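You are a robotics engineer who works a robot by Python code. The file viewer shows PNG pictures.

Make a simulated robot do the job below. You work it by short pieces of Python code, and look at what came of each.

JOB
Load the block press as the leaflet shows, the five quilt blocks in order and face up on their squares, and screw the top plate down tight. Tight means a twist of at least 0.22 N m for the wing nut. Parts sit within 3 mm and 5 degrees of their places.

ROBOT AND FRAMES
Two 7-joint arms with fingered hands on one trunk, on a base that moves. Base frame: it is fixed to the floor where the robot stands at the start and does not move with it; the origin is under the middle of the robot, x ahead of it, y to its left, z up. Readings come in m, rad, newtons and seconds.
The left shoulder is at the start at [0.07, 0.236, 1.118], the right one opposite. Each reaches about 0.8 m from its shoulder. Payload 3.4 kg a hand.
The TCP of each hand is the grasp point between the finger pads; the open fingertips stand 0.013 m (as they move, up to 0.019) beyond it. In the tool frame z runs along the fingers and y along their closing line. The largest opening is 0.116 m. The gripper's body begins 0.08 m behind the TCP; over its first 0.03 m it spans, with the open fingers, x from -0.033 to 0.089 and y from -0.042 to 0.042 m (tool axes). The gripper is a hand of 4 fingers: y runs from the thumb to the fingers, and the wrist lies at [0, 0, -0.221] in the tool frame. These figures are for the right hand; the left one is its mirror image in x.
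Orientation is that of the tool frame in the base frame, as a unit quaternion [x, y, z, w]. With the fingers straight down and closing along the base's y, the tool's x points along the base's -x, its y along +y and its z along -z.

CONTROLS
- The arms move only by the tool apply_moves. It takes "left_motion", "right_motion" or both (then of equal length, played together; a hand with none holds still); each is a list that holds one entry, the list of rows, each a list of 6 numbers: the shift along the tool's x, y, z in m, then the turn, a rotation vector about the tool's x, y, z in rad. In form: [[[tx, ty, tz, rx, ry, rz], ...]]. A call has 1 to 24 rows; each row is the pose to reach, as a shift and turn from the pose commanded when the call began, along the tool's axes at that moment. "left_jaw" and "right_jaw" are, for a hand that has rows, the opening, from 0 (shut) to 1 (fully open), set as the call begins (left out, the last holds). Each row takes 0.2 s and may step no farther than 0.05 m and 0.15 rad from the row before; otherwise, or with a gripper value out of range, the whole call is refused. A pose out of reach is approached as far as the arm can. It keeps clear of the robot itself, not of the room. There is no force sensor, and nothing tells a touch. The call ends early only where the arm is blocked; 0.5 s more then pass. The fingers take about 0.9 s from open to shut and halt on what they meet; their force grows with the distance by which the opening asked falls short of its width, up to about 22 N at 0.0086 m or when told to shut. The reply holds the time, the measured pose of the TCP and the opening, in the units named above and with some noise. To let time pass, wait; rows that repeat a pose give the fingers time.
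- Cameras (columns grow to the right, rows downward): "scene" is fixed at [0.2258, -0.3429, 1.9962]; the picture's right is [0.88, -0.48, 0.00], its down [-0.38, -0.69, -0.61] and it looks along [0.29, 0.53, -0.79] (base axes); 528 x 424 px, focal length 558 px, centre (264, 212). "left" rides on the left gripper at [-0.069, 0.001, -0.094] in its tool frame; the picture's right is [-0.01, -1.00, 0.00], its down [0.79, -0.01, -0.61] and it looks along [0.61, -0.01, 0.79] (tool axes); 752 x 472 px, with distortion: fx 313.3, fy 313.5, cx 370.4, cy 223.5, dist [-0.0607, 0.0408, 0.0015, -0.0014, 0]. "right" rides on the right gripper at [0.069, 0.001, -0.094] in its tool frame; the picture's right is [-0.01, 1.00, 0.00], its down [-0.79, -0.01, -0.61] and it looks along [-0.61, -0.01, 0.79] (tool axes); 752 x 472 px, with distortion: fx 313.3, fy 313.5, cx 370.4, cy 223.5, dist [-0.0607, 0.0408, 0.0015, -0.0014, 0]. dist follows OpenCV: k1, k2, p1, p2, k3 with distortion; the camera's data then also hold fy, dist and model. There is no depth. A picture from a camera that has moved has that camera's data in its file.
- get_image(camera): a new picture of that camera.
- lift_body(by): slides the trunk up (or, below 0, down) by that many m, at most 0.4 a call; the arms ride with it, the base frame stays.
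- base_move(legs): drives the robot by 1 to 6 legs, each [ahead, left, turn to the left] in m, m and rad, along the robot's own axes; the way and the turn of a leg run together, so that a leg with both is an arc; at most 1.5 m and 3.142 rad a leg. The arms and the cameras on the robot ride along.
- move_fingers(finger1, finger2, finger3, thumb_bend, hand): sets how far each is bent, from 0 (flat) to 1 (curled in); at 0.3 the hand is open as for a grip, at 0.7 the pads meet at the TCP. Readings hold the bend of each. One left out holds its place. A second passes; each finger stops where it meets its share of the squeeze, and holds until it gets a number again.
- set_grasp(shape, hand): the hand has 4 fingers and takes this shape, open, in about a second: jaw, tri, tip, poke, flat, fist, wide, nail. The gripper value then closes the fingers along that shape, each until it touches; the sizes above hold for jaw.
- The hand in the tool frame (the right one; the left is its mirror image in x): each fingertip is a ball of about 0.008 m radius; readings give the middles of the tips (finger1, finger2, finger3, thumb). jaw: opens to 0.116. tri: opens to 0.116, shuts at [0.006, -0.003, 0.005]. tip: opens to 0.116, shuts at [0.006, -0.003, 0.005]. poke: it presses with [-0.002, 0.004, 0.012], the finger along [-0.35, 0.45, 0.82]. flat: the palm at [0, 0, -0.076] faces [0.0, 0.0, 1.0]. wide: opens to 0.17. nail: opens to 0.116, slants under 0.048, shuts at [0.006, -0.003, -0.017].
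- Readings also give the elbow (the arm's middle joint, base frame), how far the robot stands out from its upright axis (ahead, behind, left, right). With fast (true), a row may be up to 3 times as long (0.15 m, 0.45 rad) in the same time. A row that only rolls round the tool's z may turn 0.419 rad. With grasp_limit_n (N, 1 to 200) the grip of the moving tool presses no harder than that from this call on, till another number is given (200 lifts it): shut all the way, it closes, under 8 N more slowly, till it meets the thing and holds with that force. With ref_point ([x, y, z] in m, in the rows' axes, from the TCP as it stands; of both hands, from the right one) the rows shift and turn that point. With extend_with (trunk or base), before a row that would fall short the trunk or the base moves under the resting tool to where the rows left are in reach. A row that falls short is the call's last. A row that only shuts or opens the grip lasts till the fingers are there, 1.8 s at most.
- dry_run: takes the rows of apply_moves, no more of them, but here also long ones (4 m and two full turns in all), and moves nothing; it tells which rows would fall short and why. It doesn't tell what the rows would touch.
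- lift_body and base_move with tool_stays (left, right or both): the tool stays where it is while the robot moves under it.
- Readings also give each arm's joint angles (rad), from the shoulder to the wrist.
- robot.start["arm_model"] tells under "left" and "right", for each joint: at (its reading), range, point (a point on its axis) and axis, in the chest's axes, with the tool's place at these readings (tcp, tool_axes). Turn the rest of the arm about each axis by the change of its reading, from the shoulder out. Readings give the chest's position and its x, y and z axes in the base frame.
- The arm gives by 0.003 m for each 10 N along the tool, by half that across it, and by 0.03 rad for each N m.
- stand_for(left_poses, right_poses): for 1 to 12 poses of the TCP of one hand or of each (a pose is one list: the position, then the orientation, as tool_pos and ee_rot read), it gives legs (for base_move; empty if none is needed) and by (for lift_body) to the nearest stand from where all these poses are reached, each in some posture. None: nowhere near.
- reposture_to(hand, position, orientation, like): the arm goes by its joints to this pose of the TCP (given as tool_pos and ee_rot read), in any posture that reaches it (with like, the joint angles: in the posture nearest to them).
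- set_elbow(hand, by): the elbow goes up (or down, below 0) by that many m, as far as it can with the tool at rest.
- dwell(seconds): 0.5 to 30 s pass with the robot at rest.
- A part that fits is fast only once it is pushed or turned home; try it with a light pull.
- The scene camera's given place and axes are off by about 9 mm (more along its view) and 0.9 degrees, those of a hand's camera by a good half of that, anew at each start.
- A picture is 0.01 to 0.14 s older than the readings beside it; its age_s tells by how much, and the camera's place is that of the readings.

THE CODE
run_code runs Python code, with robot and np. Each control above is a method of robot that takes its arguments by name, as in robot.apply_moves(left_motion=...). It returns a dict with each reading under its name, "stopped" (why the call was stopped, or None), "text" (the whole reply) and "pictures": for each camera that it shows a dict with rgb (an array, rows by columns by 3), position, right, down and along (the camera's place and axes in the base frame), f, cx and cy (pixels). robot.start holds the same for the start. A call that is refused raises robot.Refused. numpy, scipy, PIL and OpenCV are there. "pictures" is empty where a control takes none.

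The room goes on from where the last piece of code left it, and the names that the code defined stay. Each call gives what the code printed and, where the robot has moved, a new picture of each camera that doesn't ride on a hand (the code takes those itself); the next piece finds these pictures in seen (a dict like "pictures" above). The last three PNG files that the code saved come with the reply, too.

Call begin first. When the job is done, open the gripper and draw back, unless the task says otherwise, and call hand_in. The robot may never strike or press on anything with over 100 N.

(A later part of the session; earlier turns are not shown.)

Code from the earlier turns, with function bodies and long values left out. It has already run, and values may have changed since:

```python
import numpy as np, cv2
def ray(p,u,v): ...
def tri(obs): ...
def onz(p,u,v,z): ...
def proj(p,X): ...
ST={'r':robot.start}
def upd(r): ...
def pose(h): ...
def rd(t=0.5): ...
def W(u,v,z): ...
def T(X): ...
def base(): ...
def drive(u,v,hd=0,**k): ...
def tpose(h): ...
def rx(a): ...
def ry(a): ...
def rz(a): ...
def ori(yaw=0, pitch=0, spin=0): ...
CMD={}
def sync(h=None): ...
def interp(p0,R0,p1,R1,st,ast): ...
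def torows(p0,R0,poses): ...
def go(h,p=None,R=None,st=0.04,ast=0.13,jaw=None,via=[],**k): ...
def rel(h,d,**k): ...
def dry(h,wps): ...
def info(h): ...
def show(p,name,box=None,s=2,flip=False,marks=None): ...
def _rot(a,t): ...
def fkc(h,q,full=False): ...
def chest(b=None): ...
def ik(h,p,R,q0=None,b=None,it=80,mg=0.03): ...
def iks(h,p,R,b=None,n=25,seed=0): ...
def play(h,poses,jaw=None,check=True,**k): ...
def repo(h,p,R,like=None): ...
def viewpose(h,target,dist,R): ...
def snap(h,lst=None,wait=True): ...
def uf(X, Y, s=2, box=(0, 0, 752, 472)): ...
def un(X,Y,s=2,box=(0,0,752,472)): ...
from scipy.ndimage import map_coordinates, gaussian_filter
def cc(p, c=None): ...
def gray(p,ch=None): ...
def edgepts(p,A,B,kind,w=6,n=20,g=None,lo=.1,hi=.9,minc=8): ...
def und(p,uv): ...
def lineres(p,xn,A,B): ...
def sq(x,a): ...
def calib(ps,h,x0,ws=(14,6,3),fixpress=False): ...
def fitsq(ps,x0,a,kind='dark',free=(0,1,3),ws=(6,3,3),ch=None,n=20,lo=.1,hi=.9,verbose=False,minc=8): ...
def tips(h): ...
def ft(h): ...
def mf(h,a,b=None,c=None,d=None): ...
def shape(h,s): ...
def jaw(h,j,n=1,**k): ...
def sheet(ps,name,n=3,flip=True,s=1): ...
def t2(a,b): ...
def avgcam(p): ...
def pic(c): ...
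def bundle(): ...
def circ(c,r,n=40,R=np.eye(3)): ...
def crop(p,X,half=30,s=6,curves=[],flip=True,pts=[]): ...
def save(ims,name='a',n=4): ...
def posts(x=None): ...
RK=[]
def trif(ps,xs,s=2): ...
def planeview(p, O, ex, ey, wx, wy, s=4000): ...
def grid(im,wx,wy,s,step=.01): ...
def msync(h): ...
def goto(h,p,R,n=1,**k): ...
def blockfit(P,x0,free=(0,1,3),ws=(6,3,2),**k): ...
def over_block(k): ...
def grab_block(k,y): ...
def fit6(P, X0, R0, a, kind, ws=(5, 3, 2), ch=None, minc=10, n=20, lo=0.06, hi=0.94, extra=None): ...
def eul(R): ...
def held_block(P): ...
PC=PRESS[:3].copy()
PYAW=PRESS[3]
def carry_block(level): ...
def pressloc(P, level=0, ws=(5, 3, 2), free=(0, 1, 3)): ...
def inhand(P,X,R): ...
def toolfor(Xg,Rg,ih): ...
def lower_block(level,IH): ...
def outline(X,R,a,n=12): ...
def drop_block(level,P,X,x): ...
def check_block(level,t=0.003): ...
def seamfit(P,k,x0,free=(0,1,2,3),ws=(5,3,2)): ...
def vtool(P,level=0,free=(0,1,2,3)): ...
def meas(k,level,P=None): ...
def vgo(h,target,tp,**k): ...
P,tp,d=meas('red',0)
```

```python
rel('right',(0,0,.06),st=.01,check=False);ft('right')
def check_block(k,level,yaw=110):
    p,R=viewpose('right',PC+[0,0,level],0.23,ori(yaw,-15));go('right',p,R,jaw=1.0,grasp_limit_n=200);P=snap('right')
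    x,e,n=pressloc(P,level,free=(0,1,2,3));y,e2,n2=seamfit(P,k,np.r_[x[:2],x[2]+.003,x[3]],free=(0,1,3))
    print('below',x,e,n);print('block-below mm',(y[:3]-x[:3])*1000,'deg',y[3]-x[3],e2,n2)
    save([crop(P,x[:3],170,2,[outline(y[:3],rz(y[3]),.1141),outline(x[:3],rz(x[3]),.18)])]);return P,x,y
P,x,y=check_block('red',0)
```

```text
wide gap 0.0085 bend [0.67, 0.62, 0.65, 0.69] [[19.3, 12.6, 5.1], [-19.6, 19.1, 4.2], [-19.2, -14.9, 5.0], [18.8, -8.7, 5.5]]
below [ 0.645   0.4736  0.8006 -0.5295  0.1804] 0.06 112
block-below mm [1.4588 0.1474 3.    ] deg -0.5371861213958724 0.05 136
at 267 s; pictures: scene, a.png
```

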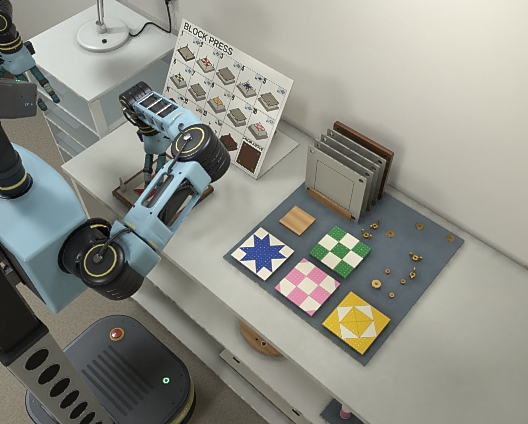

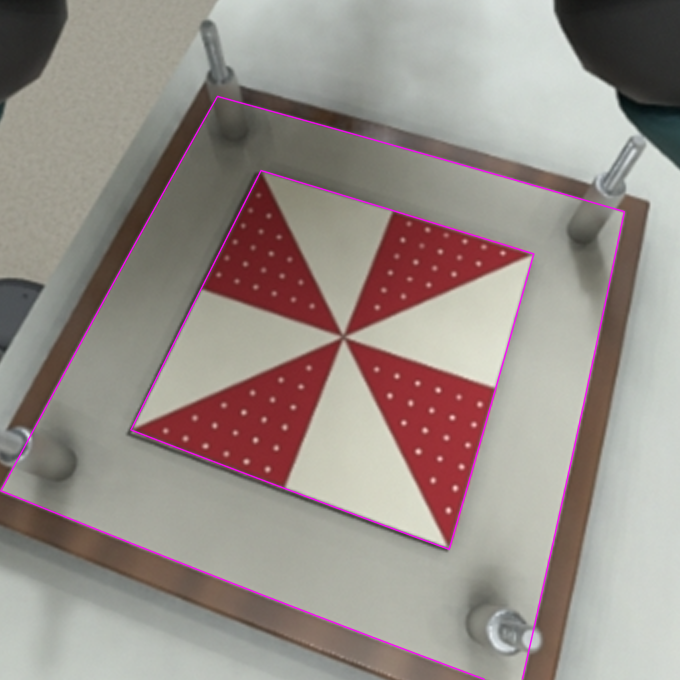

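```python
def servo(h,target,loc,tol=(.0005,.0005,.0005),n=8,gain=0.9,quiet=False):
    for i in range(n):
        P=snap(h);tp=loc(P);e=np.array(target)-tp
        if np.all(np.abs(e)<tol): break
        if i<n-1: rel(h,gain*e,check=False,st=.01)
    if not quiet: print('servo',i,(e*1000).round(2))
    return P,tp
def centre_block(k,level,yaw,goal=np.zeros(3)):
    R=ori(PYAW+yaw);go('right',(PC[0],PC[1],0.90),R,jaw=0.735,grasp_limit_n=200);goto('right',PC+[0,0,level+0.022],R,st=.015)
    tol=(.0004,.003,.0005) if yaw else (.003,.0004,.0005)
    P,tp=servo('right',PC+goal+[0,0,level+0.0134],lambda P:vtool(P,level)[0],tol=tol)
    meas(k,level,P)
    for j in(0.675,0.655,0.64):
        jaw('right',j);P,tp,d=meas(k,level);ft('right')
        if abs(d[0 if yaw else 1]-goal[0 if yaw else 1])<0.0005: break
    jaw('right',0.735);rel('right',(0,0,.07),st=.015)
centre_block('red',0,90)
P,x,y=check_block('red',0)
```

```text
servo 4 [-0.26  0.47 -0.25]
tool-press [ 0.26 -0.47 13.65] 0.04 44 block [1.36 0.11] -0.52 0.11 136 tipz 0.0024
tool-press [ 0.23 -0.46 13.61] 0.04 47 block [0.13 0.13] -0.48 0.11 136 tipz 0.0044
wide gap 0.1146 bend [0.3, 0.3, 0.3, 0.29] [[18.8, 65.8, 3.8], [-19.3, 66.0, 3.7], [-19.0, -65.7, 4.8], [18.1, -64.8, 5.2]]
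below [ 0.6459  0.4744  0.8006 -0.5471  0.1804] 0.05 113
block-below mm [0.2124 0.1415 3.    ] deg -0.4767062423638354 0.05 136
at 282 s; pictures: scene, a.png
```

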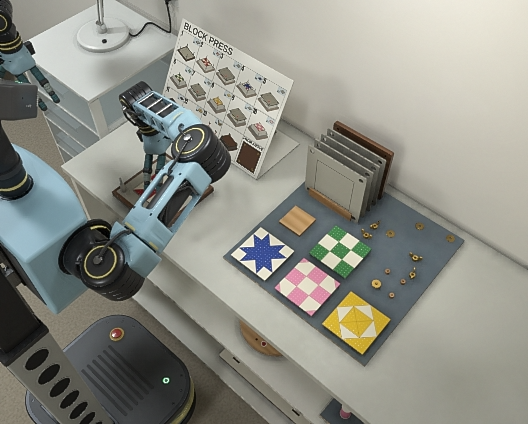

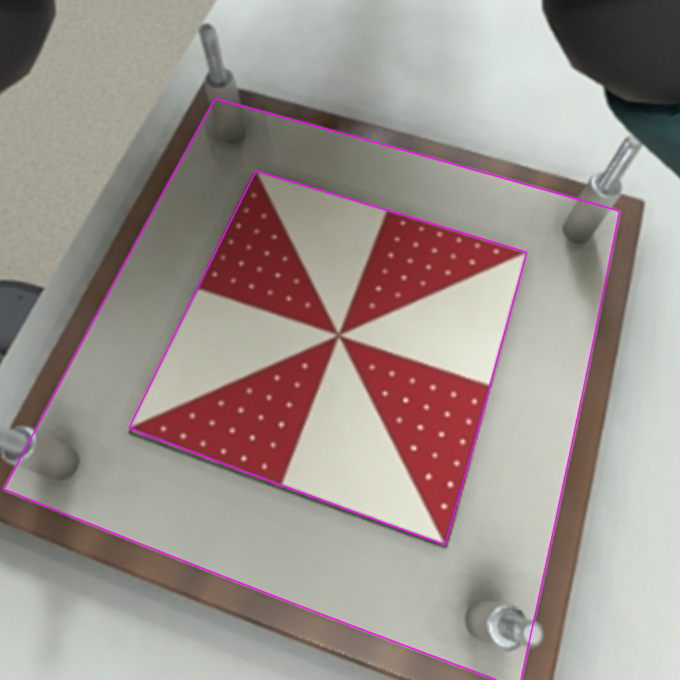

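```python
go('right',(0.62,0.25,1.05),ori(90,0));info('right')
def pickR(tilt,sg=1): return ry(-tilt)@ori(90*sg)
def placeR(down=0,sg=1):
    R=np.c_[[0,sg,0],[0,0,sg],[1,0,0]].astype(float);return rz(PYAW)@ry(down)@R
q0=ST['r']['right_joint angles']
print('pick')
for b in [(0.235,0.40,0,1.118),(0.22,0.30,20,1.118),(0.21,0.25,45,1.118),(0.22,0.2,65,1.118),(0.245,0.1,90,1.118)]:
    for u,t in[(0.912,10),(0.99,10),(1.02,5)]:
        for dz in(0,0.07):
            q,e=ik('right',(u,0.091,0.965+dz),pickR(t),q0,b);print(b,u,dz,q.round(2),round(e,4))
print('place')
for b in [(0.0,0.55,0,1.118),(-0.05,0.6,0,1.118),(0.1,0.45,30,1.118),(0.21,0.1,45,1.118),(0.22,0.1,65,1.118)]:
    for sg in(1,-1):
        o=iks('right',(0.563,0.473,0.835),placeR(0,sg),b,n=20);print(b,sg)
        for a in o[:2]:print('   ',round(a[0],2),a[1].round(2),a[2].round(2))
```

```text
right pos [0.618  0.2471 1.0485] err [-2.0044 -2.8627 -1.5   ] roterr [ 0.32 -0.06 -0.21] gap 0.1682 q [2.15, 0.859, -1.712, 2.039, -1.1, 1.662, 1.187] elb [ 0.479 -0.025  1.228] chest 1.121
pick
(0.235, 0.4, 0, 1.118) 0.912 0 [ 1.72  0.29 -1.79  0.33 -1.37  1.48  0.03] 0.0001
(0.235, 0.4, 0, 1.118) 0.912 0.07 [ 1.85  0.33 -1.8   0.4  -1.35  1.57  0.06] 0.0115
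(0.235, 0.4, 0, 1.118) 0.99 0 [ 1.72  0.35 -1.84  0.47 -1.29  1.36  0.1 ] 0.0704
(0.235, 0.4, 0, 1.118) 0.99 0.07 [ 1.82  0.35 -1.81  0.46 -1.31  1.47  0.11] 0.0777
(0.235, 0.4, 0, 1.118) 1.02 0 [ 1.71  0.34 -1.82  0.46 -1.26  1.41  0.11] 0.1134
(0.235, 0.4, 0, 1.118) 1.02 0.07 [ 1.82  0.34 -1.8   0.46 -1.28  1.5   0.11] 0.1193
(0.22, 0.3, 20, 1.118) 0.912 0 [ 1.91  0.96 -1.9   1.17 -1.47  1.45  0.53] 0.0
(0.22, 0.3, 20, 1.118) 0.912 0.07 [ 2.    0.9  -1.85  1.07 -1.45  1.6   0.49] 0.0
(0.22, 0.3, 20, 1.118) 0.99 0 [ 1.7   0.39 -1.91  0.06 -1.27  1.49  0.01] 0.0107
(0.22, 0.3, 20, 1.118) 0.99 0.07 [ 1.93  0.6  -2.01  0.52 -1.25  1.51  0.22] 0.0206
(0.22, 0.3, 20, 1.118) 1.02 0 [ 1.85  0.62 -2.17  0.57 -1.09  1.33  0.22] 0.0488
(0.22, 0.3, 20, 1.118) 1.02 0.07 [ 1.91  0.61 -1.99  0.53 -1.22  1.52  0.22] 0.0613
(0.21, 0.25, 45, 1.118) 0.912 0 [ 2.23  1.69 -1.96  1.54 -1.76  1.7   0.63] 0.0
(0.21, 0.25, 45, 1.118) 0.912 0.07 [ 2.26  1.59 -1.82  1.46 -1.75  1.87  0.6 ] 0.0001
(0.21, 0.25, 45, 1.118) 0.99 0 [ 2.08  1.38 -1.98  1.03 -1.61  1.53  0.41] 0.0002
(0.21, 0.25, 45, 1.118) 0.99 0.07 [ 2.15  1.29 -1.88  0.91 -1.67  1.7   0.36] 0.0002
(0.21, 0.25, 45, 1.118) 1.02 0 [ 1.82  0.97 -1.96  0.26 -1.37  1.58  0.05] 0.0002
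(0.21, 0.25, 45, 1.118) 1.02 0.07 [ 2.16  0.95 -2.54  0.4  -1.01  1.59  0.09] 0.0173
(0.22, 0.2, 65, 1.118) 0.912 0 [ 1.87  2.18 -1.48  1.72 -1.8   1.78  0.61] 0.0
(0.22, 0.2, 65, 1.118) 0.912 0.07 [ 1.66  2.11 -1.18  1.64 -1.7   1.89  0.61] 0.0001
(0.22, 0.2, 65, 1.118) 0.99 0 [ 1.88  1.93 -1.51  1.29 -1.86  1.72  0.44] 0.0001
(0.22, 0.2, 65, 1.118) 0.99 0.07 [ 1.81  1.82 -1.24  1.19 -1.94  1.9   0.38] 0.0
(0.22, 0.2, 65, 1.118) 1.02 0 [ 1.89  1.71 -1.52  0.89 -1.87  1.74  0.28] 0.0001
(0.22, 0.2, 65, 1.118) 1.02 0.07 [ 1.77  1.57 -1.07  0.75 -2.15  1.94  0.17] 0.0
(0.245, 0.1, 90, 1.118) 0.912 0 [ 1.94  2.54 -1.3   1.69 -1.95  1.98  0.57] 0.0192
(0.245, 0.1, 90, 1.118) 0.912 0.07 [ 1.7   2.54 -1.12  1.67 -1.75  1.98  0.61] 0.0094
(0.245, 0.1, 90, 1.118) 0.99 0 [ 1.81  2.42 -1.31  1.4  -1.92  1.78  0.45] 0.0
(0.245, 0.1, 90, 1.118) 0.99 0.07 [ 1.58  2.37 -1.12  1.3  -1.79  1.85  0.44] 0.0002
(0.245, 0.1, 90, 1.118) 1.02 0 [ 1.65  2.25 -1.3   1.05 -1.81  1.75  0.34] 0.0
(0.245, 0.1, 90, 1.118) 1.02 0.07 [ 1.39  2.2  -1.07  0.93 -1.73  1.84  0.3 ] 0.0001
place
(0.0, 0.55, 0, 1.118) 1
    0.74 [ 0.24  0.34 -0.93  1.69  1.96  0.92 -1.56] [0.15 0.24 0.86]
    0.51 [ 1.11  0.44 -1.98  1.69 -0.59 -1.5   2.07] [0.29 0.22 0.99]
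(0.0, 0.55, 0, 1.118) -1
    0.71 [ 0.19  0.31 -0.87  1.69  1.92  0.87  1.56] [0.14 0.25 0.86]
    0.7 [ 0.18  0.3  -0.86  1.69 -1.22 -0.87 -1.59] [0.13 0.25 0.86]
(-0.05, 0.6, 0, 1.118) 1
    0.92 [ 0.53  0.53 -1.16  1.6  -0.98 -0.97  1.78] [0.15 0.25 0.91]
    0.81 [ 0.36  0.44 -0.91  1.6   2.05  0.83 -1.47] [0.12 0.27 0.88]
(-0.05, 0.6, 0, 1.118) -1
    0.76 [ 0.26  0.36 -0.76  1.6  -1.16 -0.73 -1.53] [0.11 0.29 0.87]
    0.71 [ 0.21  0.31 -0.69  1.6   1.94  0.67  1.57] [0.1  0.3  0.86]
(0.1, 0.45, 30, 1.118) 1
    0.47 [-0.17  0.48 -0.87  2.04  1.73  1.49 -1.56] [0.31 0.17 0.87]
    0.12 [-0.67 -0.28 -0.32  2.04  1.01  0.68 -1.38] [0.11 0.28 0.9 ]
(0.1, 0.45, 30, 1.118) -1
    0.47 [-0.27  0.39 -0.77  2.04 -1.49 -1.38 -1.58] [0.28 0.18 0.86]
    0.47 [-0.2   0.46 -0.85  2.04  1.71  1.46  1.57] [0.3  0.17 0.86]
(0.21, 0.1, 45, 1.118) 1
(0.21, 0.1, 45, 1.118) -1
(0.22, 0.1, 65, 1.118) 1
    0.08 [ 0.24 -0.32 -0.57  1.15  1.45  1.79 -1.53] [0.41 0.18 0.88]
    0.05 [ 0.22 -0.35 -0.53  1.15  1.4   1.76 -1.52] [0.4  0.18 0.88]
(0.22, 0.1, 65, 1.118) -1
    0.13 [ 0.28 -0.27 -0.66  1.15 -1.59 -1.85 -1.53] [0.42 0.18 0.88]
    0.12 [ 0.27 -0.28 -0.64  1.14 -1.62 -1.83 -1.53] [0.42 0.18 0.88]
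at 283 s; pictures: scene
```

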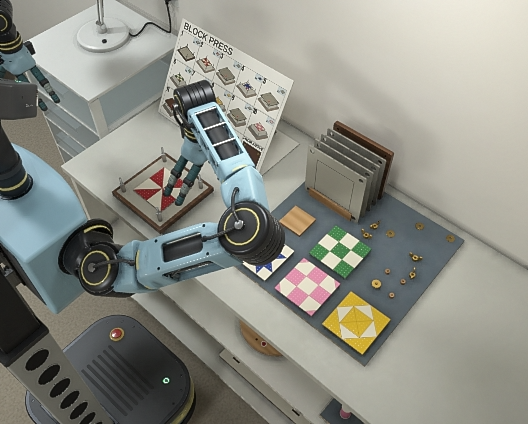

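```python
def drive2(wps,**k):
    b=base();u,v,h=b;legs=[]
    for (u1,v1,h1) in wps:
        d=rz(-h)@np.array([u1-u,v1-v,0])
        if np.linalg.norm(d)>0.003: legs.append([float(d[0]),float(d[1]),0.]);u,v=u1,v1
        if abs(h1-h)>0.7: legs.append([0.,0.,float(np.radians(h1-h))]);h=h1
    r=upd(robot.base_move(legs=legs,**k));sync();print('base',base().round(3));return r
shape('right','jaw');go('right',(0.60,0.12,1.10),ori(70,0))
drive2([(0.185,0.22,50)]);info('right');info('left')
```

```text
base [ 0.186  0.228 51.161]
right pos [0.6328 0.3314 1.0987] err [0. 0. 0.] roterr [0. 0. 0.] gap 0.1162 q [2.264, 1.216, -1.669, 2.025, -1.089, 1.946, 1.253] elb [0.664 0.051 1.198] chest 1.121
left pos [0.0719 0.6946 1.0491] err [0. 0. 0.] roterr [0. 0. 0.] gap 0.1693 q [1.71, 1.717, -1.143, 2.236, 1.929, -2.021, -0.983] elb [-0.179  0.591  1.133] chest 1.121
at 290 s; pictures: scene
```

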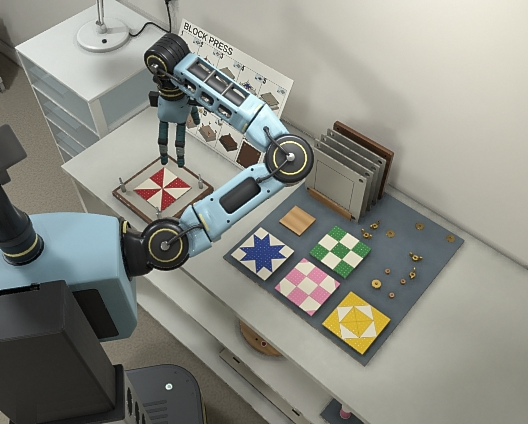

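```python
RV=[]
go('right',(0.93,0.03,1.03),pickR(10),via=[((0.80,0.10,1.08),pickR(10))]);snap('right',RV);info('right')
go('right',(0.94,-0.09,0.93),ry(-10)@ori(90,20),via=[((0.93,-0.09,1.02),pickR(10))]);snap('right',RV);info('right')
save([crop(RV[0],(376,240),(130,200),2.3),crop(RV[1],(376,240),(130,200),2.3)])
```

```text
right hand would fall short: row 3, 4, 5, 6, 7, 8, 9, 10, 11, 12 (row 3: joint 1, 6 at its end (1 is at the shoulder); short by 0.017 m and 0.035 rad; another posture of the arm reaches the last pose; with extend_with the robot looks for a place from which the rows are in reach)
right fingertips at the last pose, as now bent (base frame): [[0.808, 0.305, 1.014], [0.795, 0.34, 1.014], [0.918, 0.384, 1.037], [0.93, 0.349, 1.037]]
Traceback (most recent call last):
  File "code46", line 3, in <module>
    go('right',(0.93,0.03,1.03),pickR(10),via=[((0.80,0.10,1.08),pickR(10))]);snap('right',RV);info('right')
    ~~^^^^^^^^^^^^^^^^^^^^^^^^^^^^^^^^^^^^^^^^^^^^^^^^^^^^^^^^^^^^^^^^^^^^^^^
  File "code6", line 42, in go
    return play(h,ps,jaw,**k)
  File "code11", line 8, in play
    if 'every row is in reach' not in t: print(t); raise RuntimeError('dry run refuses')
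                                                   ^^^^^^^^^^^^^^^^^^^^^^^^^^^^^^^^^^^^^
RuntimeError: dry run refuses
at 290 s; pictures: scene
```

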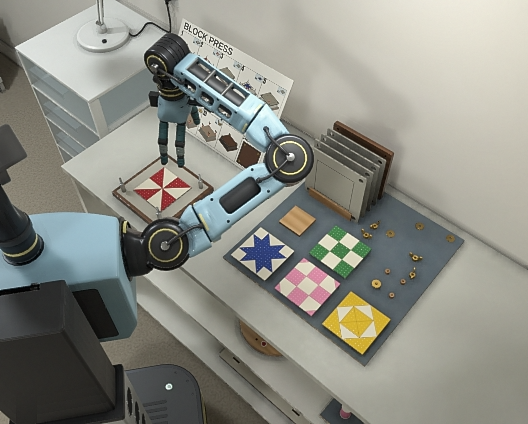

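```python
def lift(by,**k): upd(robot.lift_body(by=float(by),**k));sync();print('chest',ST['r']['chest position'][2])
def liftto(z,**k):
    d=z-ST['r']['chest position'][2]
    if abs(d)>0.012: lift(d,**k)
liftto(1.22)
go('right',(0.93,0.03,1.03),pickR(10),via=[((0.72,0.22,1.10),None),((0.80,0.10,1.08),pickR(10))]);snap('right',RV);info('right')
go('right',(0.93,-0.08,0.94),ry(-10)@ori(90,15),via=[((0.93,-0.08,1.02),pickR(10))]);snap('right',RV);info('right')
save([crop(RV[0],(376,240),(130,200),2.3),crop(RV[1],(376,240),(130,200),2.3)])
```

```text
chest 1.2171
right pos [0.9314 0.033  1.0303] err [1.3707 3.0453 0.3   ] roterr [ 0.18 -0.09  0.21] gap 0.1162 q [1.658, 1.808, -1.532, 1.337, -1.688, 1.524, 0.415] elb [ 0.604 -0.069  1.215] chest 1.218
right pos [ 0.9316 -0.0786  0.9393] err [ 1.6112  1.432  -0.7   ] roterr [ 0.01 -0.23  0.11] gap 0.1162 q [1.792, 1.834, -1.957, 0.808, -1.197, 1.278, -0.218] elb [ 0.6   -0.072  1.193] chest 1.218
at 298 s; pictures: scene, a.png
```

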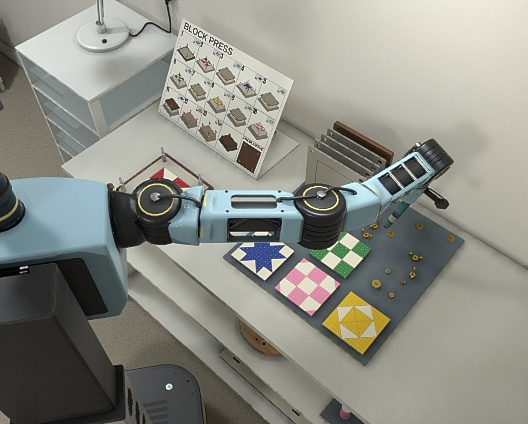

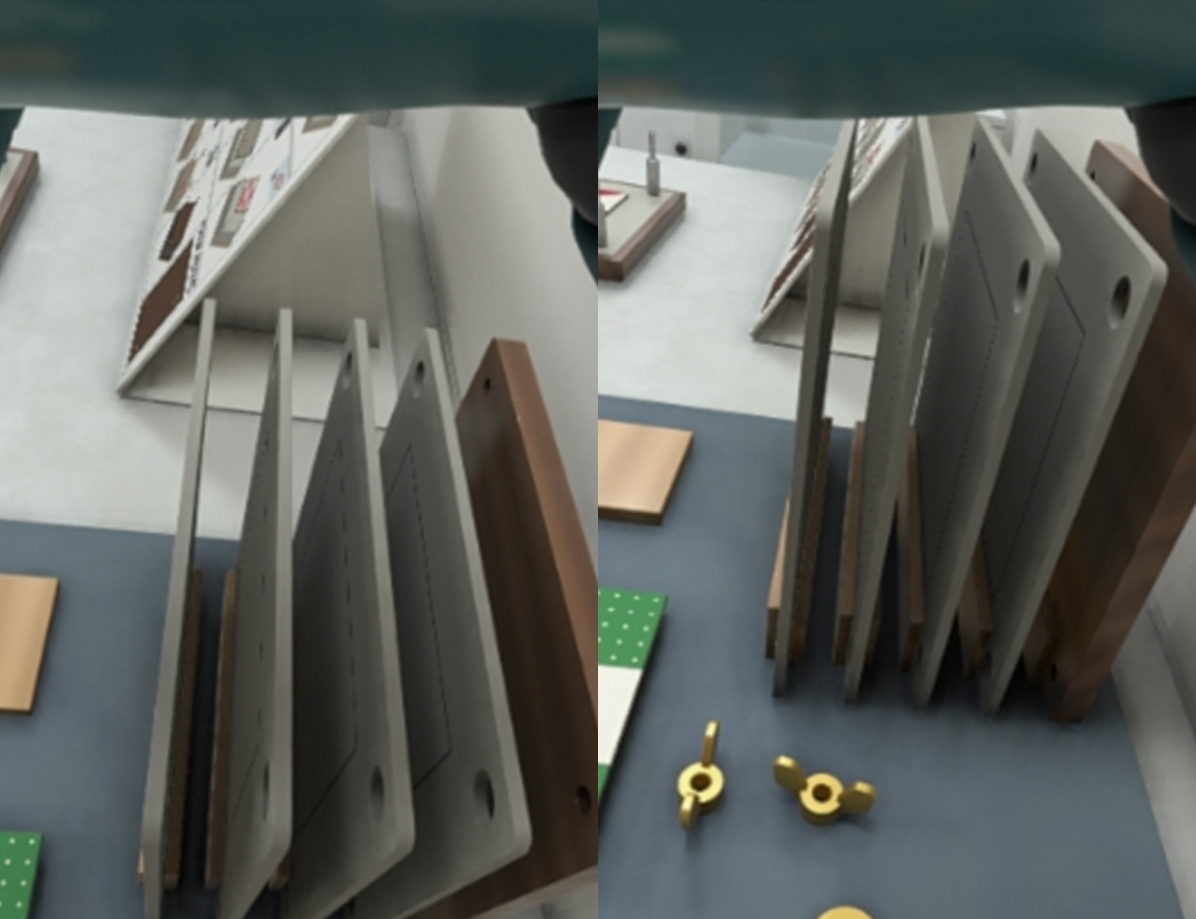

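```python
def fitcard_v(ps,u,v=0.0915,z=0.8775):
    R=np.c_[[0,-1,0],[0,0,1],[-1,0,0]].astype(float)
    return [fit6(P,(u,v,z),R,0.115,'dark',ws=(5,3,2),hi=.8,lo=.2) for P in ps]
for X,R,e,n in fitcard_v(RK[:2],0.9095): print(X,eul(rz(0)@R@np.c_[[0,-1,0],[0,0,1],[-1,0,0]].T),e,n)
wx=(0.89,1.04);wy=(-0.01,0.20)
im=planeview(RV[0],(0,0,0.9675),(1,0,0),(0,1,0),wx,wy,5000)
for v in(0.03,0.09,0.15):
    row=im[int((v-wy[0])*5000)-10:int((v-wy[0])*5000)+10].mean((0,2));g=np.abs(np.gradient(gaussian_filter(row,1.5)))
    from scipy.signal import find_peaks
    print(v,(wx[0]+find_peaks(g,height=1.5)[0]/5000).round(4))
save([grid(im,wx,wy,5000)[::-1]])
```

```text
[0.9088 0.0925 0.8789] [-0.02  0.53 -0.17] 0.05 [20, 20, 20, 20]
[0.9077 0.0905 0.8782] [-0.14  0.24 -0.13] 0.05 [20, 20, 20, 20]
0.03 [0.9088 0.913  0.917  0.9224 0.9236 0.9264 0.932  0.933  0.9358 0.9402
 0.9632 0.9672 0.9772 0.9782 0.9902 0.9942 1.0172 1.029 ]
0.09 [0.909  0.9126 0.9138 0.927  0.932  0.933  0.936  0.94   0.9424 0.9554
 0.963  0.967  0.9768 0.978  0.99   0.994  1.017  1.029 ]
0.15 [0.8908 0.895  0.9086 0.9124 0.9328 0.9358 0.9396 0.9556 0.958  0.96
 0.9628 0.967  0.9754 0.9786 0.982  0.9852 0.99   0.994  0.9956 0.9982
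 1.0016 1.0072 1.0092 1.0168 1.0286]
at 298 s; pictures: a.png
```

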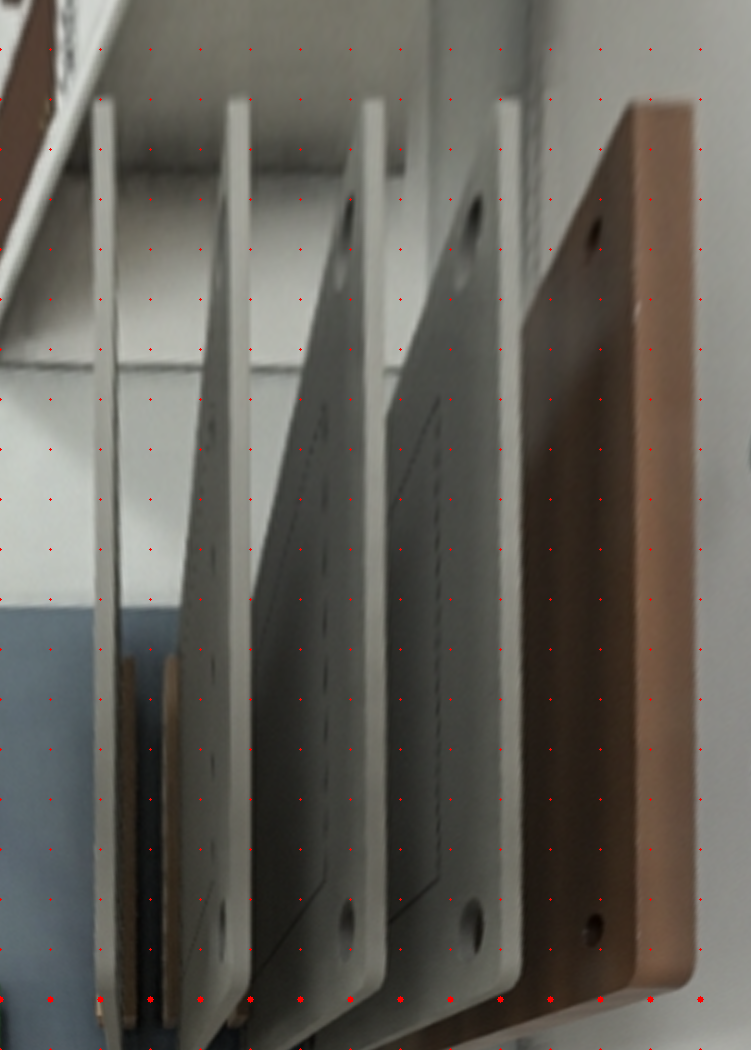

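```python
CU=[0.911,0.938,0.965,0.992];CV=0.091;CTOP=0.968;TIP=np.array([0,0,0.0047])
def tipgo(h,m,R,**k): return go(h,np.array(m)-R@TIP,R,**k)
def topedge(P,u0,t=.004):
    # u of the top edge's two sides, seen in the plane of the tops
    wx=(u0-.008-t/2,u0+.008+t/2);wy=(0.03,0.16);im=planeview(P,(0,0,CTOP),(1,0,0),(0,1,0),wx,wy,10000).mean(2);out=[]
    for a,b in((.035,.05),(.135,.15)):
        row=gaussian_filter(im[int((a-wy[0])*1e4):int((b-wy[0])*1e4)].mean(0),2);g=np.gradient(row);n=int(t*1e4)
        s=g[:-n]-g[n:];out.append(wx[0]+(np.argmax(s)+n/2)/1e4)
    return np.array(out)
def over_card(i,tilt=10):
    R=pickR(tilt);p=CMD['right'][0]
    go('right',(p[0],p[1],max(p[2],1.02)),None);tipgo('right',(CU[i],CV,1.02),R,jaw=0.09,grasp_limit_n=200)
    goto('right',np.array([CU[i]-.0015,CV,CTOP+.016])-R@TIP,R);P=snap('right');tp,tR=P['tool'];print('edge',topedge(P,CU[i]),'tips mid',tp+tR@TIP);ft('right');info('right');return P
P=over_card(0);save([crop(P,(376,240),(200,200),2)])
```

```text
edge [0.911  0.9149] tips mid [0.9098 0.0909 0.9853]
jaw gap 0.0096 bend [0.67, 0.66, 0.66, 0.67] [[19.2, 13.3, 5.1], [-19.3, 12.5, 5.4], [-19.0, -13.4, 4.9], [18.8, -13.0, 5.6]]
right pos [0.9097 0.0911 0.9897] err [1.0546 0.148  1.0714] roterr [ 0.27 -0.02  0.22] gap 0.0096 q [1.62, 1.794, -1.642, 1.518, -1.679, 1.4, 0.625] elb [ 0.604 -0.062  1.218] chest 1.22
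at 303 s; pictures: scene, a.png
```

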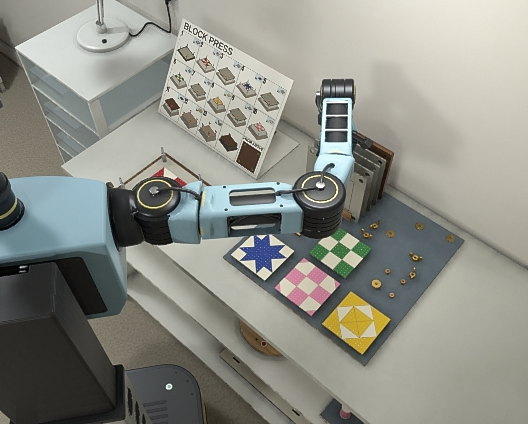

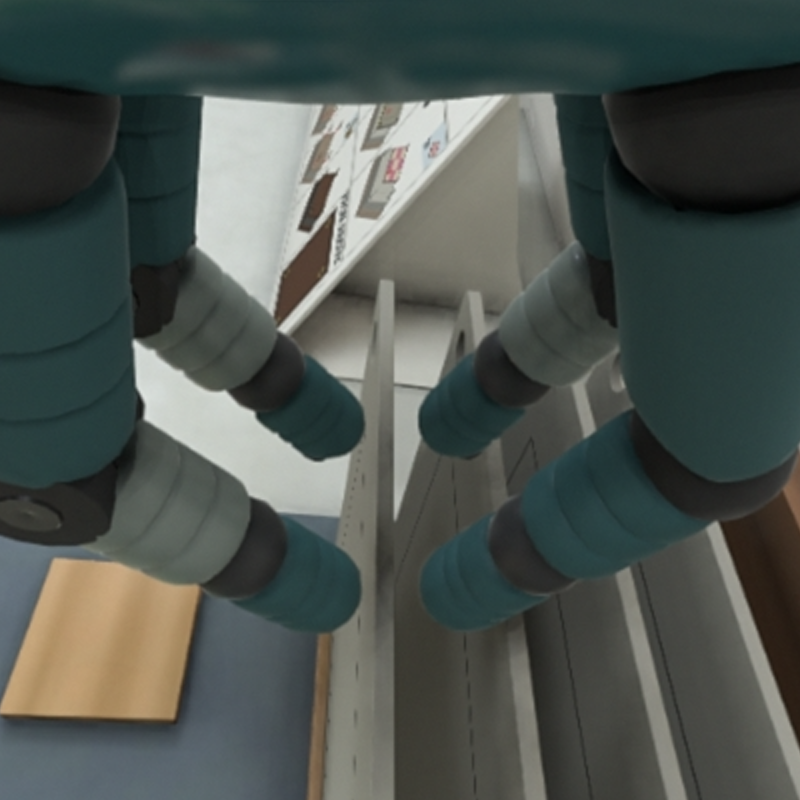

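```python
def pinch_card(i,tilt=10,depth=.008,tilt2=0):
    R=pickR(tilt);msync('right');tipgo('right',(CU[i]-.001,CV,CTOP-depth),R,st=.005);P=snap('right');tp,tR=P['tool'];print('tips mid',tp+tR@TIP);ft('right')
    jaw('right',0.0,n=3,grasp_limit_n=200);rd();ft('right')
    tipgo('right',(CU[i]-.0005,CV,CTOP-depth+.012),R,st=.003);tipgo('right',(CU[i],CV,CTOP-depth+.02),pickR(tilt2),ast=.03);P2=snap('right');ft('right');info('right');return P,P2
P,P2=pinch_card(0);save([crop(P,(376,240),(150,200),2),crop(P2,(376,240),(150,200),2)])
```

```text
tips mid [0.9115 0.0915 0.962 ]
jaw gap 0.0096 bend [0.67, 0.66, 0.66, 0.67] [[19.2, 13.3, 5.1], [-19.3, 12.5, 5.4], [-19.0, -13.4, 4.9], [18.8, -13.0, 5.6]]
jaw gap 0.0009 bend [0.71, 0.7, 0.71, 0.72] [[18.7, 7.5, 4.1], [-18.8, 7.1, 4.4], [-19.2, -5.2, 4.2], [18.8, -6.7, 4.8]]
jaw gap 0.0014 bend [0.71, 0.7, 0.71, 0.72] [[18.7, 7.5, 4.1], [-18.8, 7.1, 4.4], [-19.2, -5.2, 4.2], [19.1, -5.8, 4.0]]
right pos [0.913  0.0921 0.988 ] err [1.9596 1.104  3.3   ] roterr [ 0.13 -0.19 -0.21] gap 0.0014 q [1.606, 1.649, -1.621, 1.271, -1.567, 1.548, 0.52] elb [ 0.63  -0.038  1.216] chest 1.216
at 311 s; pictures: scene, a.png
```

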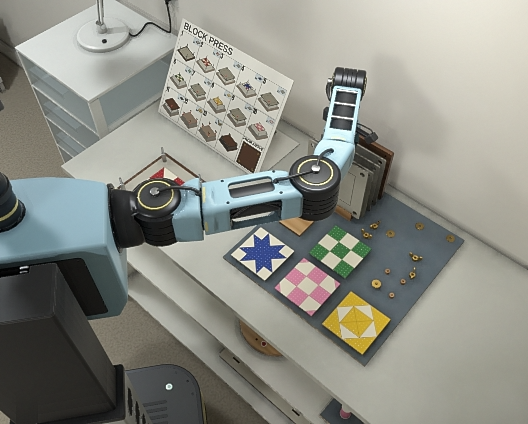

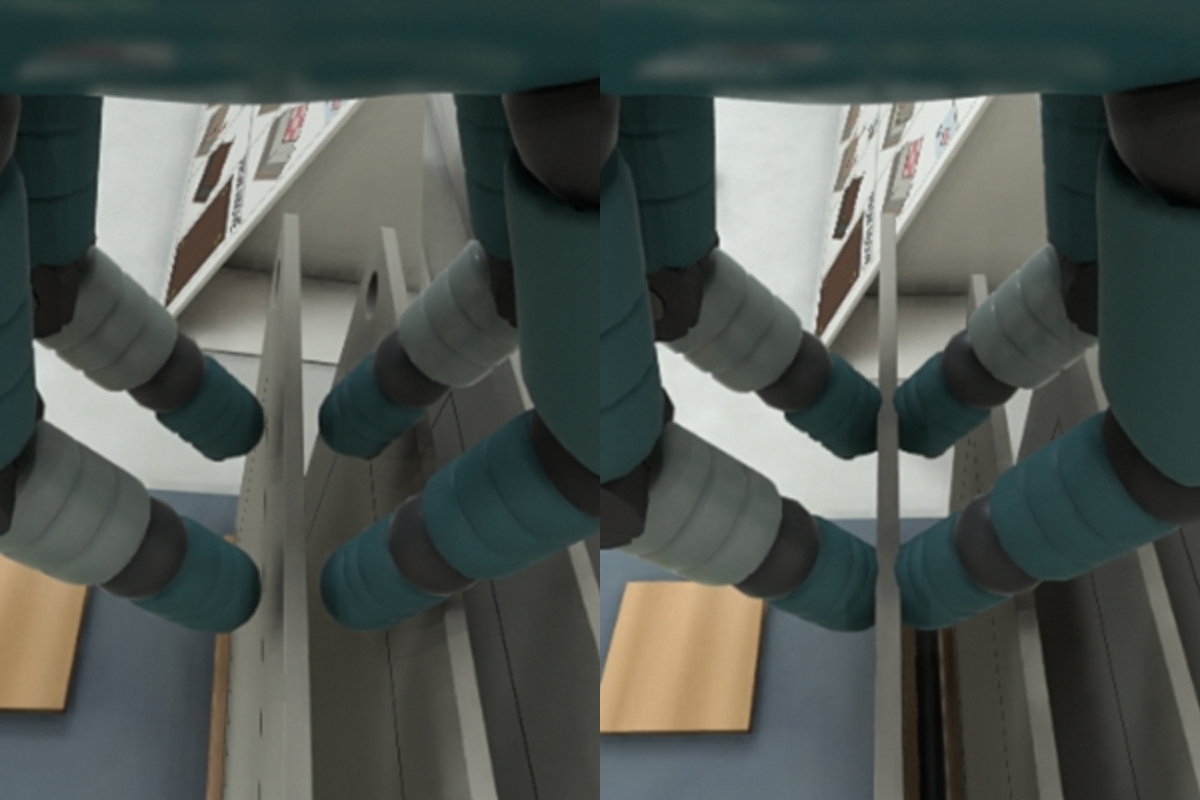

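```python
rel('right',(0,0,.045),st=.008);rel('right',(-.05,0,.01),st=.015)
go('right',(0.74,0.08,1.05),pickR(0),st=.03);ims=[]
for t in(0,30,55):
    go('right',(0.74+t*.0008,0.08,1.05),pickR(t),ast=.08);P=snap('right');ft('right');ims.append(crop(P,(376,240),(100,200),2))
info('right');save(ims)
```

```text
jaw gap 0.0009 bend [0.71, 0.7, 0.71, 0.71] [[18.7, 7.5, 4.1], [-18.8, 7.1, 4.4], [-19.2, -5.2, 4.2], [19.1, -6.8, 3.4]]
jaw gap 0.0005 bend [0.71, 0.7, 0.71, 0.71] [[18.7, 7.5, 4.1], [-18.8, 7.1, 4.4], [-19.2, -5.2, 4.2], [17.5, -6.6, 3.9]]
right hand would fall short: row 2, 3, 4, 5, 6 (row 2: joint 4 at its end (1 is at the shoulder); short by 0.001 m and 0.052 rad; the last pose is in reach with the trunk moved by 0.1 m; with extend_with the robot looks for a place from which the rows are in reach)
right fingertips at the last pose, as now bent (base frame): [[0.716, 0.327, 1.045], [0.703, 0.363, 1.045], [0.71, 0.365, 1.055], [0.723, 0.331, 1.056]]
Traceback (most recent call last):
  File "code51", line 5, in <module>
    go('right',(0.74+t*.0008,0.08,1.05),pickR(t),ast=.08);P=snap('right');ft('right');ims.append(crop(P,(376,240),(100,200),2))
    ~~^^^^^^^^^^^^^^^^^^^^^^^^^^^^^^^^^^^^^^^^^^^^^^^^^^^
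  File "code6", line 42, in go
    return play(h,ps,jaw,**k)
  File "code11", line 8, in play
    if 'every row is in reach' not in t: print(t); raise RuntimeError('dry run refuses')
                                                   ^^^^^^^^^^^^^^^^^^^^^^^^^^^^^^^^^^^^^
RuntimeError: dry run refuses
at 319 s; pictures: scene
```

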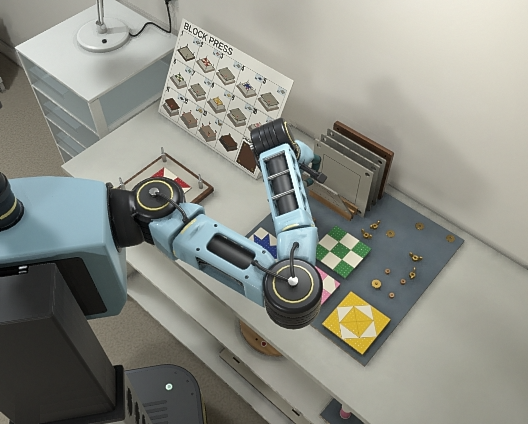

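```python
info('right');save(ims)
```

```text
right pos [0.7642 0.0817 1.0543] err [0.2471 1.7417 4.3   ] roterr [ 0.2  -0.    0.04] gap 0.0005 q [1.651, 2.449, -1.497, 2.466, -1.925, 1.374, 0.929] elb [ 0.446 -0.143  1.207] chest 1.219
at 319 s; pictures: a.png
```

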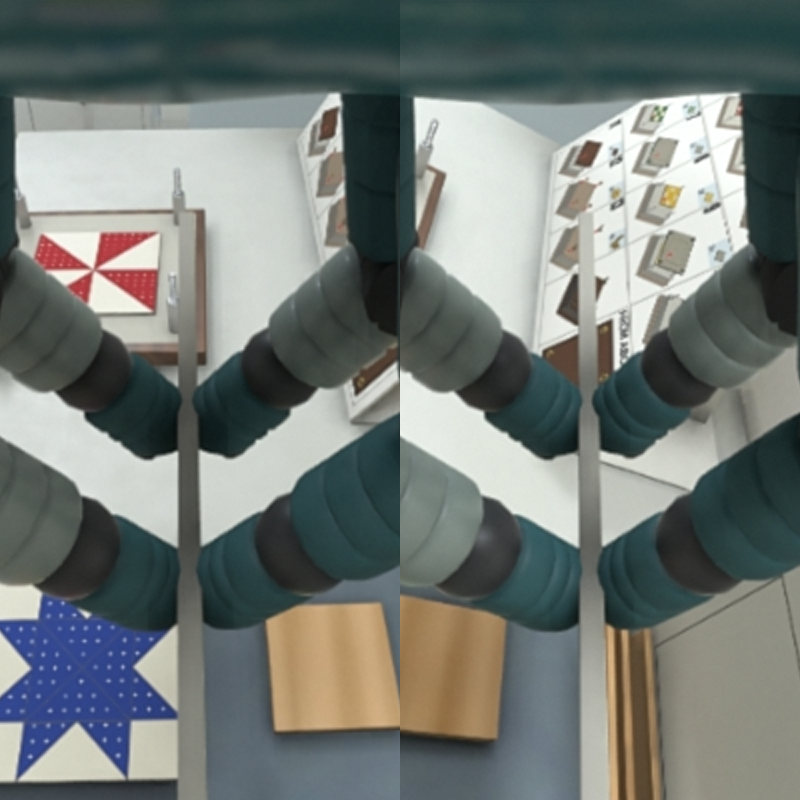

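```python
go('right',(0.74,0.10,1.07),pickR(0));go('right',(0.64,0.30,1.09),ori(51));info('right')
PST=(-0.06,0.64,0)
drive2([(-0.06,0.35,0),PST]);info('right');info('left')
def sideR(az,el=0):
    # fingers toward azimuth az, el degrees below level, tool y up
    return rz(az)@ry(el)@np.c_[[0,1,0],[0,0,1],[1,0,0]].astype(float)
def drypath(h,wps,st=.08,ast=.3):
    p0,R0=CMD[h];ps=[]
    for q,Q in wps:
        q=np.array(q,float);ps+=interp(p0,R0,q,Q,st,ast);p0,R0=q,Q
    return dry(h,ps[:24]).split('\n')[0]+' (%d)'%len(ps)
for az in(90,70,50,30):
    print(az,drypath('right',[((0.36,0.40,1.05),sideR(az,90)),((0.36+.18*np.cos(np.radians(az)),0.40+.18*np.sin(np.radians(az)),1.08),sideR(az,20)),((0.55,0.473,1.0),placeR(0)),((0.563,0.473,0.83),placeR(0))]))
```

```text
right pos [0.6419 0.3005 1.0934] err [1.8821 0.4848 3.4   ] roterr [ 0.03 -0.11  0.04] gap 0.0004 q [1.429, 1.457, -1.082, 2.265, -1.356, 1.847, 2.409] elb [0.66  0.009 1.229] chest 1.221
base [-0.054  0.626 -0.233]
right pos [0.2894 0.3078 1.0928] err [0. 0. 0.] roterr [0. 0. 0.] gap 0.0005 q [1.431, 1.457, -1.082, 2.265, -1.356, 1.847, 2.407] elb [0.071 0.117 1.225] chest 1.221
left pos [0.2417 0.9986 1.1495] err [0. 0. 0.] roterr [0. 0. 0.] gap 0.1693 q [1.702, 1.717, -1.136, 2.236, 1.929, -2.019, -0.984] elb [0.002 1.133 1.232] chest 1.221
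90 every row is in reach (16)
70 every row is in reach (15)
50 right hand would fall short: row 3, 4, 5, 6, 7, 8, 9, 10, 11, 12, 13, 14, 15 (row 3: joint 3, 7 at its end (1 is at the shoulder); short by 0.015 m and 0.087 rad; another posture of the arm reaches the last pose; with extend_with the robot looks for a place from which the rows are in reach) (15)
30 right hand would fall short: row 3, 4, 5, 6, 7, 8, 9, 10, 11, 12, 13, 14, 15 (row 3: joint 3, 7 at its end (1 is at the shoulder); short by 0.02 m and 0.175 rad; another posture of the arm reaches the last pose; with extend_with the robot looks for a place from which the rows are in reach) (15)
at 329 s; pictures: scene
```

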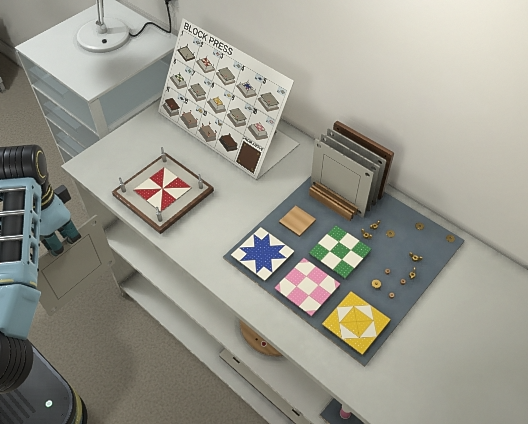

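```python
def swing(ast=.1,st=.03):
    go('right',(0.44,0.38,1.06),sideR(80,90),st=st)
    go('right',(0.55,0.473,0.98),placeR(0),via=[((0.48,0.54,1.06),sideR(80,20))],ast=ast,st=st);info('right')
swing();P=snap('right');ft('right');save([crop(P,(376,240),(200,230),1.6)])
```

```text
right hand would fall short: row 3, 4 (row 3: the arm would meet the robot's body; short by 0.008 m and 0.087 rad; another posture of the arm reaches the last pose; with extend_with the robot looks for a place from which the rows are in reach)
right fingertips at the last pose, as now bent (base frame): [[0.351, 0.653, 0.987], [0.363, 0.617, 0.988], [0.363, 0.617, 0.975], [0.351, 0.652, 0.974]]
Traceback (most recent call last):
  File "code54", line 5, in <module>
    swing();P=snap('right');ft('right');save([crop(P,(376,240),(200,230),1.6)])
    ~~~~~^^
  File "code54", line 4, in swing
    go('right',(0.55,0.473,0.98),placeR(0),via=[((0.48,0.54,1.06),sideR(80,20))],ast=ast,st=st);info('right')
    ~~^^^^^^^^^^^^^^^^^^^^^^^^^^^^^^^^^^^^^^^^^^^^^^^^^^^^^^^^^^^^^^^^^^^^^^^^^^^^^^^^^^^^^^^^^
  File "code6", line 42, in go
    return play(h,ps,jaw,**k)
  File "code11", line 8, in play
    if 'every row is in reach' not in t: print(t); raise RuntimeError('dry run refuses')
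                                                   ^^^^^^^^^^^^^^^^^^^^^^^^^^^^^^^^^^^^^
RuntimeError: dry run refuses
at 337 s; pictures: scene
```

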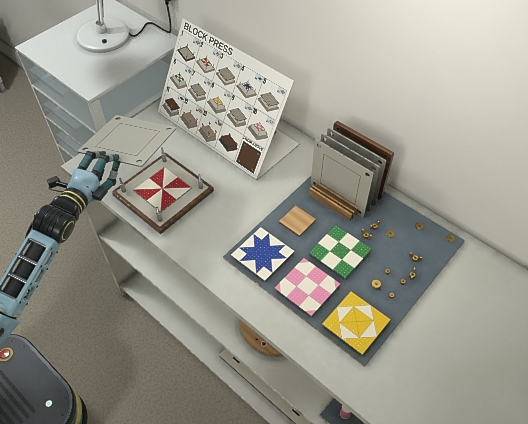

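```python
info('right');print(CMD['right'])
upd(robot.set_elbow(hand='right',by=0.05));info('right')
print(drypath('right',[((0.55,0.473,0.98),placeR(0)),((0.563,0.473,0.83),placeR(0)),((0.563,0.473,0.825),placeR(20)),((0.5,0.473,0.825),placeR(20))],st=.03,ast=.1))
```

```text
right pos [0.5308 0.491  1.0022] err [-0.5043  0.0873  0.8667] roterr [0.   0.14 0.  ] gap 0.0009 q [-0.026, 0.175, -0.197, 1.972, -2.726, 0.435, 2.866] elb [0.037 0.341 0.951] chest 1.221
(array([0.5313, 0.4909, 1.0013]), array([[-0.3552,  0.0641,  0.9326],
       [ 0.9335,  0.0773,  0.3502],
       [-0.0497,  0.9949, -0.0873]]))
right pos [0.5307 0.4914 1.0019] err [-0.6494  0.5657  0.5667] roterr [-0.06  0.07 -0.06] gap 0.0009 q [-0.026, 0.171, -0.197, 1.972, -2.73, 0.436, 2.864] elb [0.035 0.343 0.947] chest 1.221
right hand would fall short: row 3, 4, 5, 6, 7, 8, 9 (row 3: the arm would meet the robot's body; short by 0.008 m and 0.087 rad; another posture of the arm reaches the last pose; with extend_with the robot looks for a place from which the rows are in reach) (17)
at 338 s; pictures: scene
```

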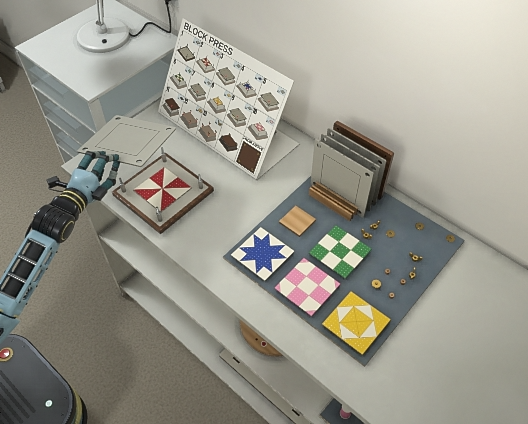

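```python
qp,e=ik('right',(0.563,0.473,0.84),placeR(0),[0.53,0.53,-1.16,1.6,-0.98,-0.97,1.78]);print(qp,e)
q1,e=ik('right',(0.55,0.473,0.99),placeR(0),qp);print(q1,e)
q0=np.array(ST['r']['right_joint angles']);c,C=chest()
for s in(.25,.5,.75):
    p,R=fkc('right',q0+(q1-q0)*s);print(c+C@p,(C@R)[:,1],(C@R)[:,2])
t0=ST['r']['clock'];repo('right',(0.55,0.473,0.99),placeR(0),like=q1);print(ST['r']['clock']-t0)
P=snap('right');ft('right');save([crop(P,(376,240),(200,230),1.6)])
```

```text
[ 0.4985  0.4138 -1.2183  1.194  -1.2741 -0.9167  2.1737] 1.2446318377869428e-05
[ 0.4983  0.6461 -1.0499  1.8222 -0.8522 -0.9679  1.618 ] 1.0316151754363644e-06
[0.5161 0.5623 1.0887] [-0.241  -0.0923  0.9661] [0.8263 0.5027 0.2541]
[0.5126 0.5711 1.1187] [-0.3417 -0.227   0.912 ] [0.806  0.4283 0.4085]
[0.5345 0.5395 1.0824] [-0.2705 -0.1965  0.9425] [0.917  0.2457 0.3144]
Traceback (most recent call last):
  File "code56", line 7, in <module>
    t0=ST['r']['clock'];repo('right',(0.55,0.473,0.99),placeR(0),like=q1);print(ST['r']['clock']-t0)
                        ~~~~^^^^^^^^^^^^^^^^^^^^^^^^^^^^^^^^^^^^^^^^^^^^^
  File "code11", line 14, in repo
    r=upd(robot.reposture_to(**a));CMD[h]=(np.array(p,float),R);info(h);return r
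          ~~~~~~~~~~~~~~~~~~^^^^^
Refused: it found no way there; nothing moved
at 338 s; pictures: scene
```

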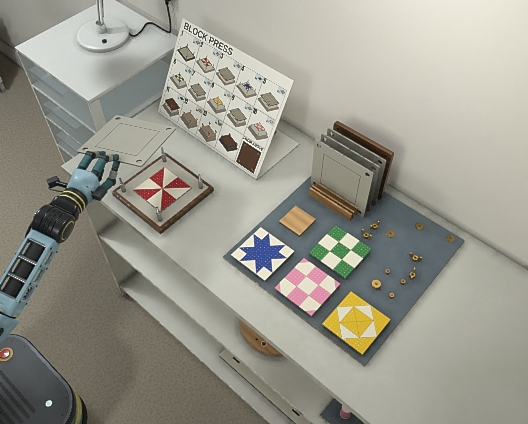

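```python
tail=[((0.563,0.473,0.88),placeR(0)),((0.563,0.473,0.83),placeR(0)),((0.563,0.473,0.825),placeR(20)),((0.5,0.473,0.825),placeR(20))]
for mid in [[((0.55,0.47,0.92),sideR(18,5))],[((0.56,0.42,0.96),sideR(10,0))],[((0.60,0.45,0.96),sideR(15,0))]]:
    print(drypath('right',mid+tail,st=.03,ast=.1))
c,C=chest()
qm=np.array([0.3,0.4,-0.7,1.9,-2.0,0.0,2.2])
ps=[]
for a,b in((q0,qm),(qm,q1)):
    for s in np.linspace(0,1,9)[1:]:
        p,R=fkc('right',a+(b-a)*s);ps.append((c+C@p,C@R))
print(dry('right',ps+tail))
```

```text
every row is in reach (16)
every row is in reach (16)
every row is in reach (16)
every row is in reach
right fingertips at the last pose, as now bent (base frame): [[0.306, 0.637, 0.83], [0.319, 0.601, 0.831], [0.315, 0.599, 0.819], [0.302, 0.634, 0.818]]
at 338 s; pictures: scene
```

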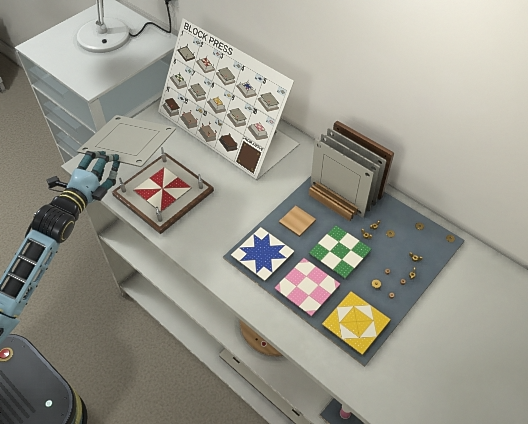

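```python
go('right',(0.563,0.473,0.90),placeR(0),via=[((0.55,0.47,0.93),sideR(18,3))],st=.02,ast=.08);info('right')
pL,RL=viewpose('left',np.array([0.645,0.473,0.84]),0.32,ori(-65,8,180));print(pL)
print(drypath('left',[((0.45,0.78,1.08),ori(-40,5,180)),(pL,RL)]))
```

```text
right pos [0.5624 0.4734 0.9013] err [-0.5734  0.3876  1.3   ] roterr [0.13 0.09 0.03] gap 0.0009 q [0.0, -0.148, -0.134, 1.48, -2.159, -0.166, 2.018] elb [0.04  0.428 0.95 ] chest 1.221
[0.5835 0.607  0.9802]
left hand would fall short: row 8 (row 8: the arm is stretched; short by 0.019 m and 0.035 rad; no clear posture reaches the last pose from here; it does with the base 0.1 m ahead and 0.0 to the left; it does with the tool turned by [0.0, -0.262, 0.035] rad about the base axes; with extend_with the robot looks for a place from which the rows are in reach) (8)
at 341 s; pictures: scene
```

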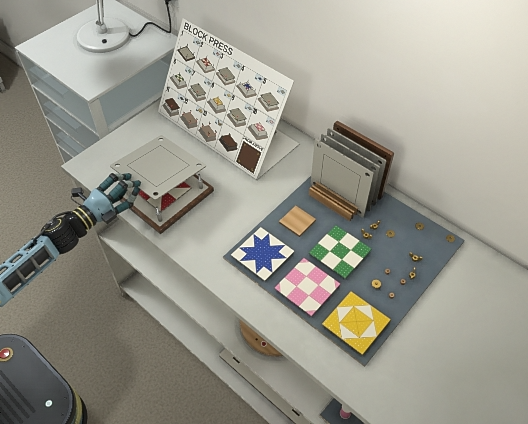

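```python
pL,RL=viewpose('left',np.array([0.645,0.473,0.84]),0.32,ry(-18)@ori(-75,5,180));print(pL)
go('left',pL,RL,via=[((0.45,0.78,1.08),ori(-40,5,180))]);info('left');info('right')
PLf=snap('left');PRt=pic('right')
save([crop(PLf,(376,236),(250,200),2.4)]);save([crop(PRt,(376,240),(200,230),1.6)],'b')
```

```text
[0.5657 0.6083 0.9696]
left pos [0.564  0.6083 0.9675] err [-1.7752 -0.0496 -2.1019] roterr [0.11 0.35 0.15] gap 0.1693 q [1.44, 0.113, -1.503, 1.066, 1.201, -1.297, -1.902] elb [0.291 0.855 1.187] chest 1.221
right pos [0.5629 0.4731 0.9006] err [-0.1378  0.1226  0.6   ] roterr [0.15 0.2  0.01] gap 0.0009 q [-0.007, -0.159, -0.126, 1.487, -2.197, -0.157, 2.042] elb [0.039 0.432 0.952] chest 1.221
at 345 s; pictures: scene, a.png, b.png
```

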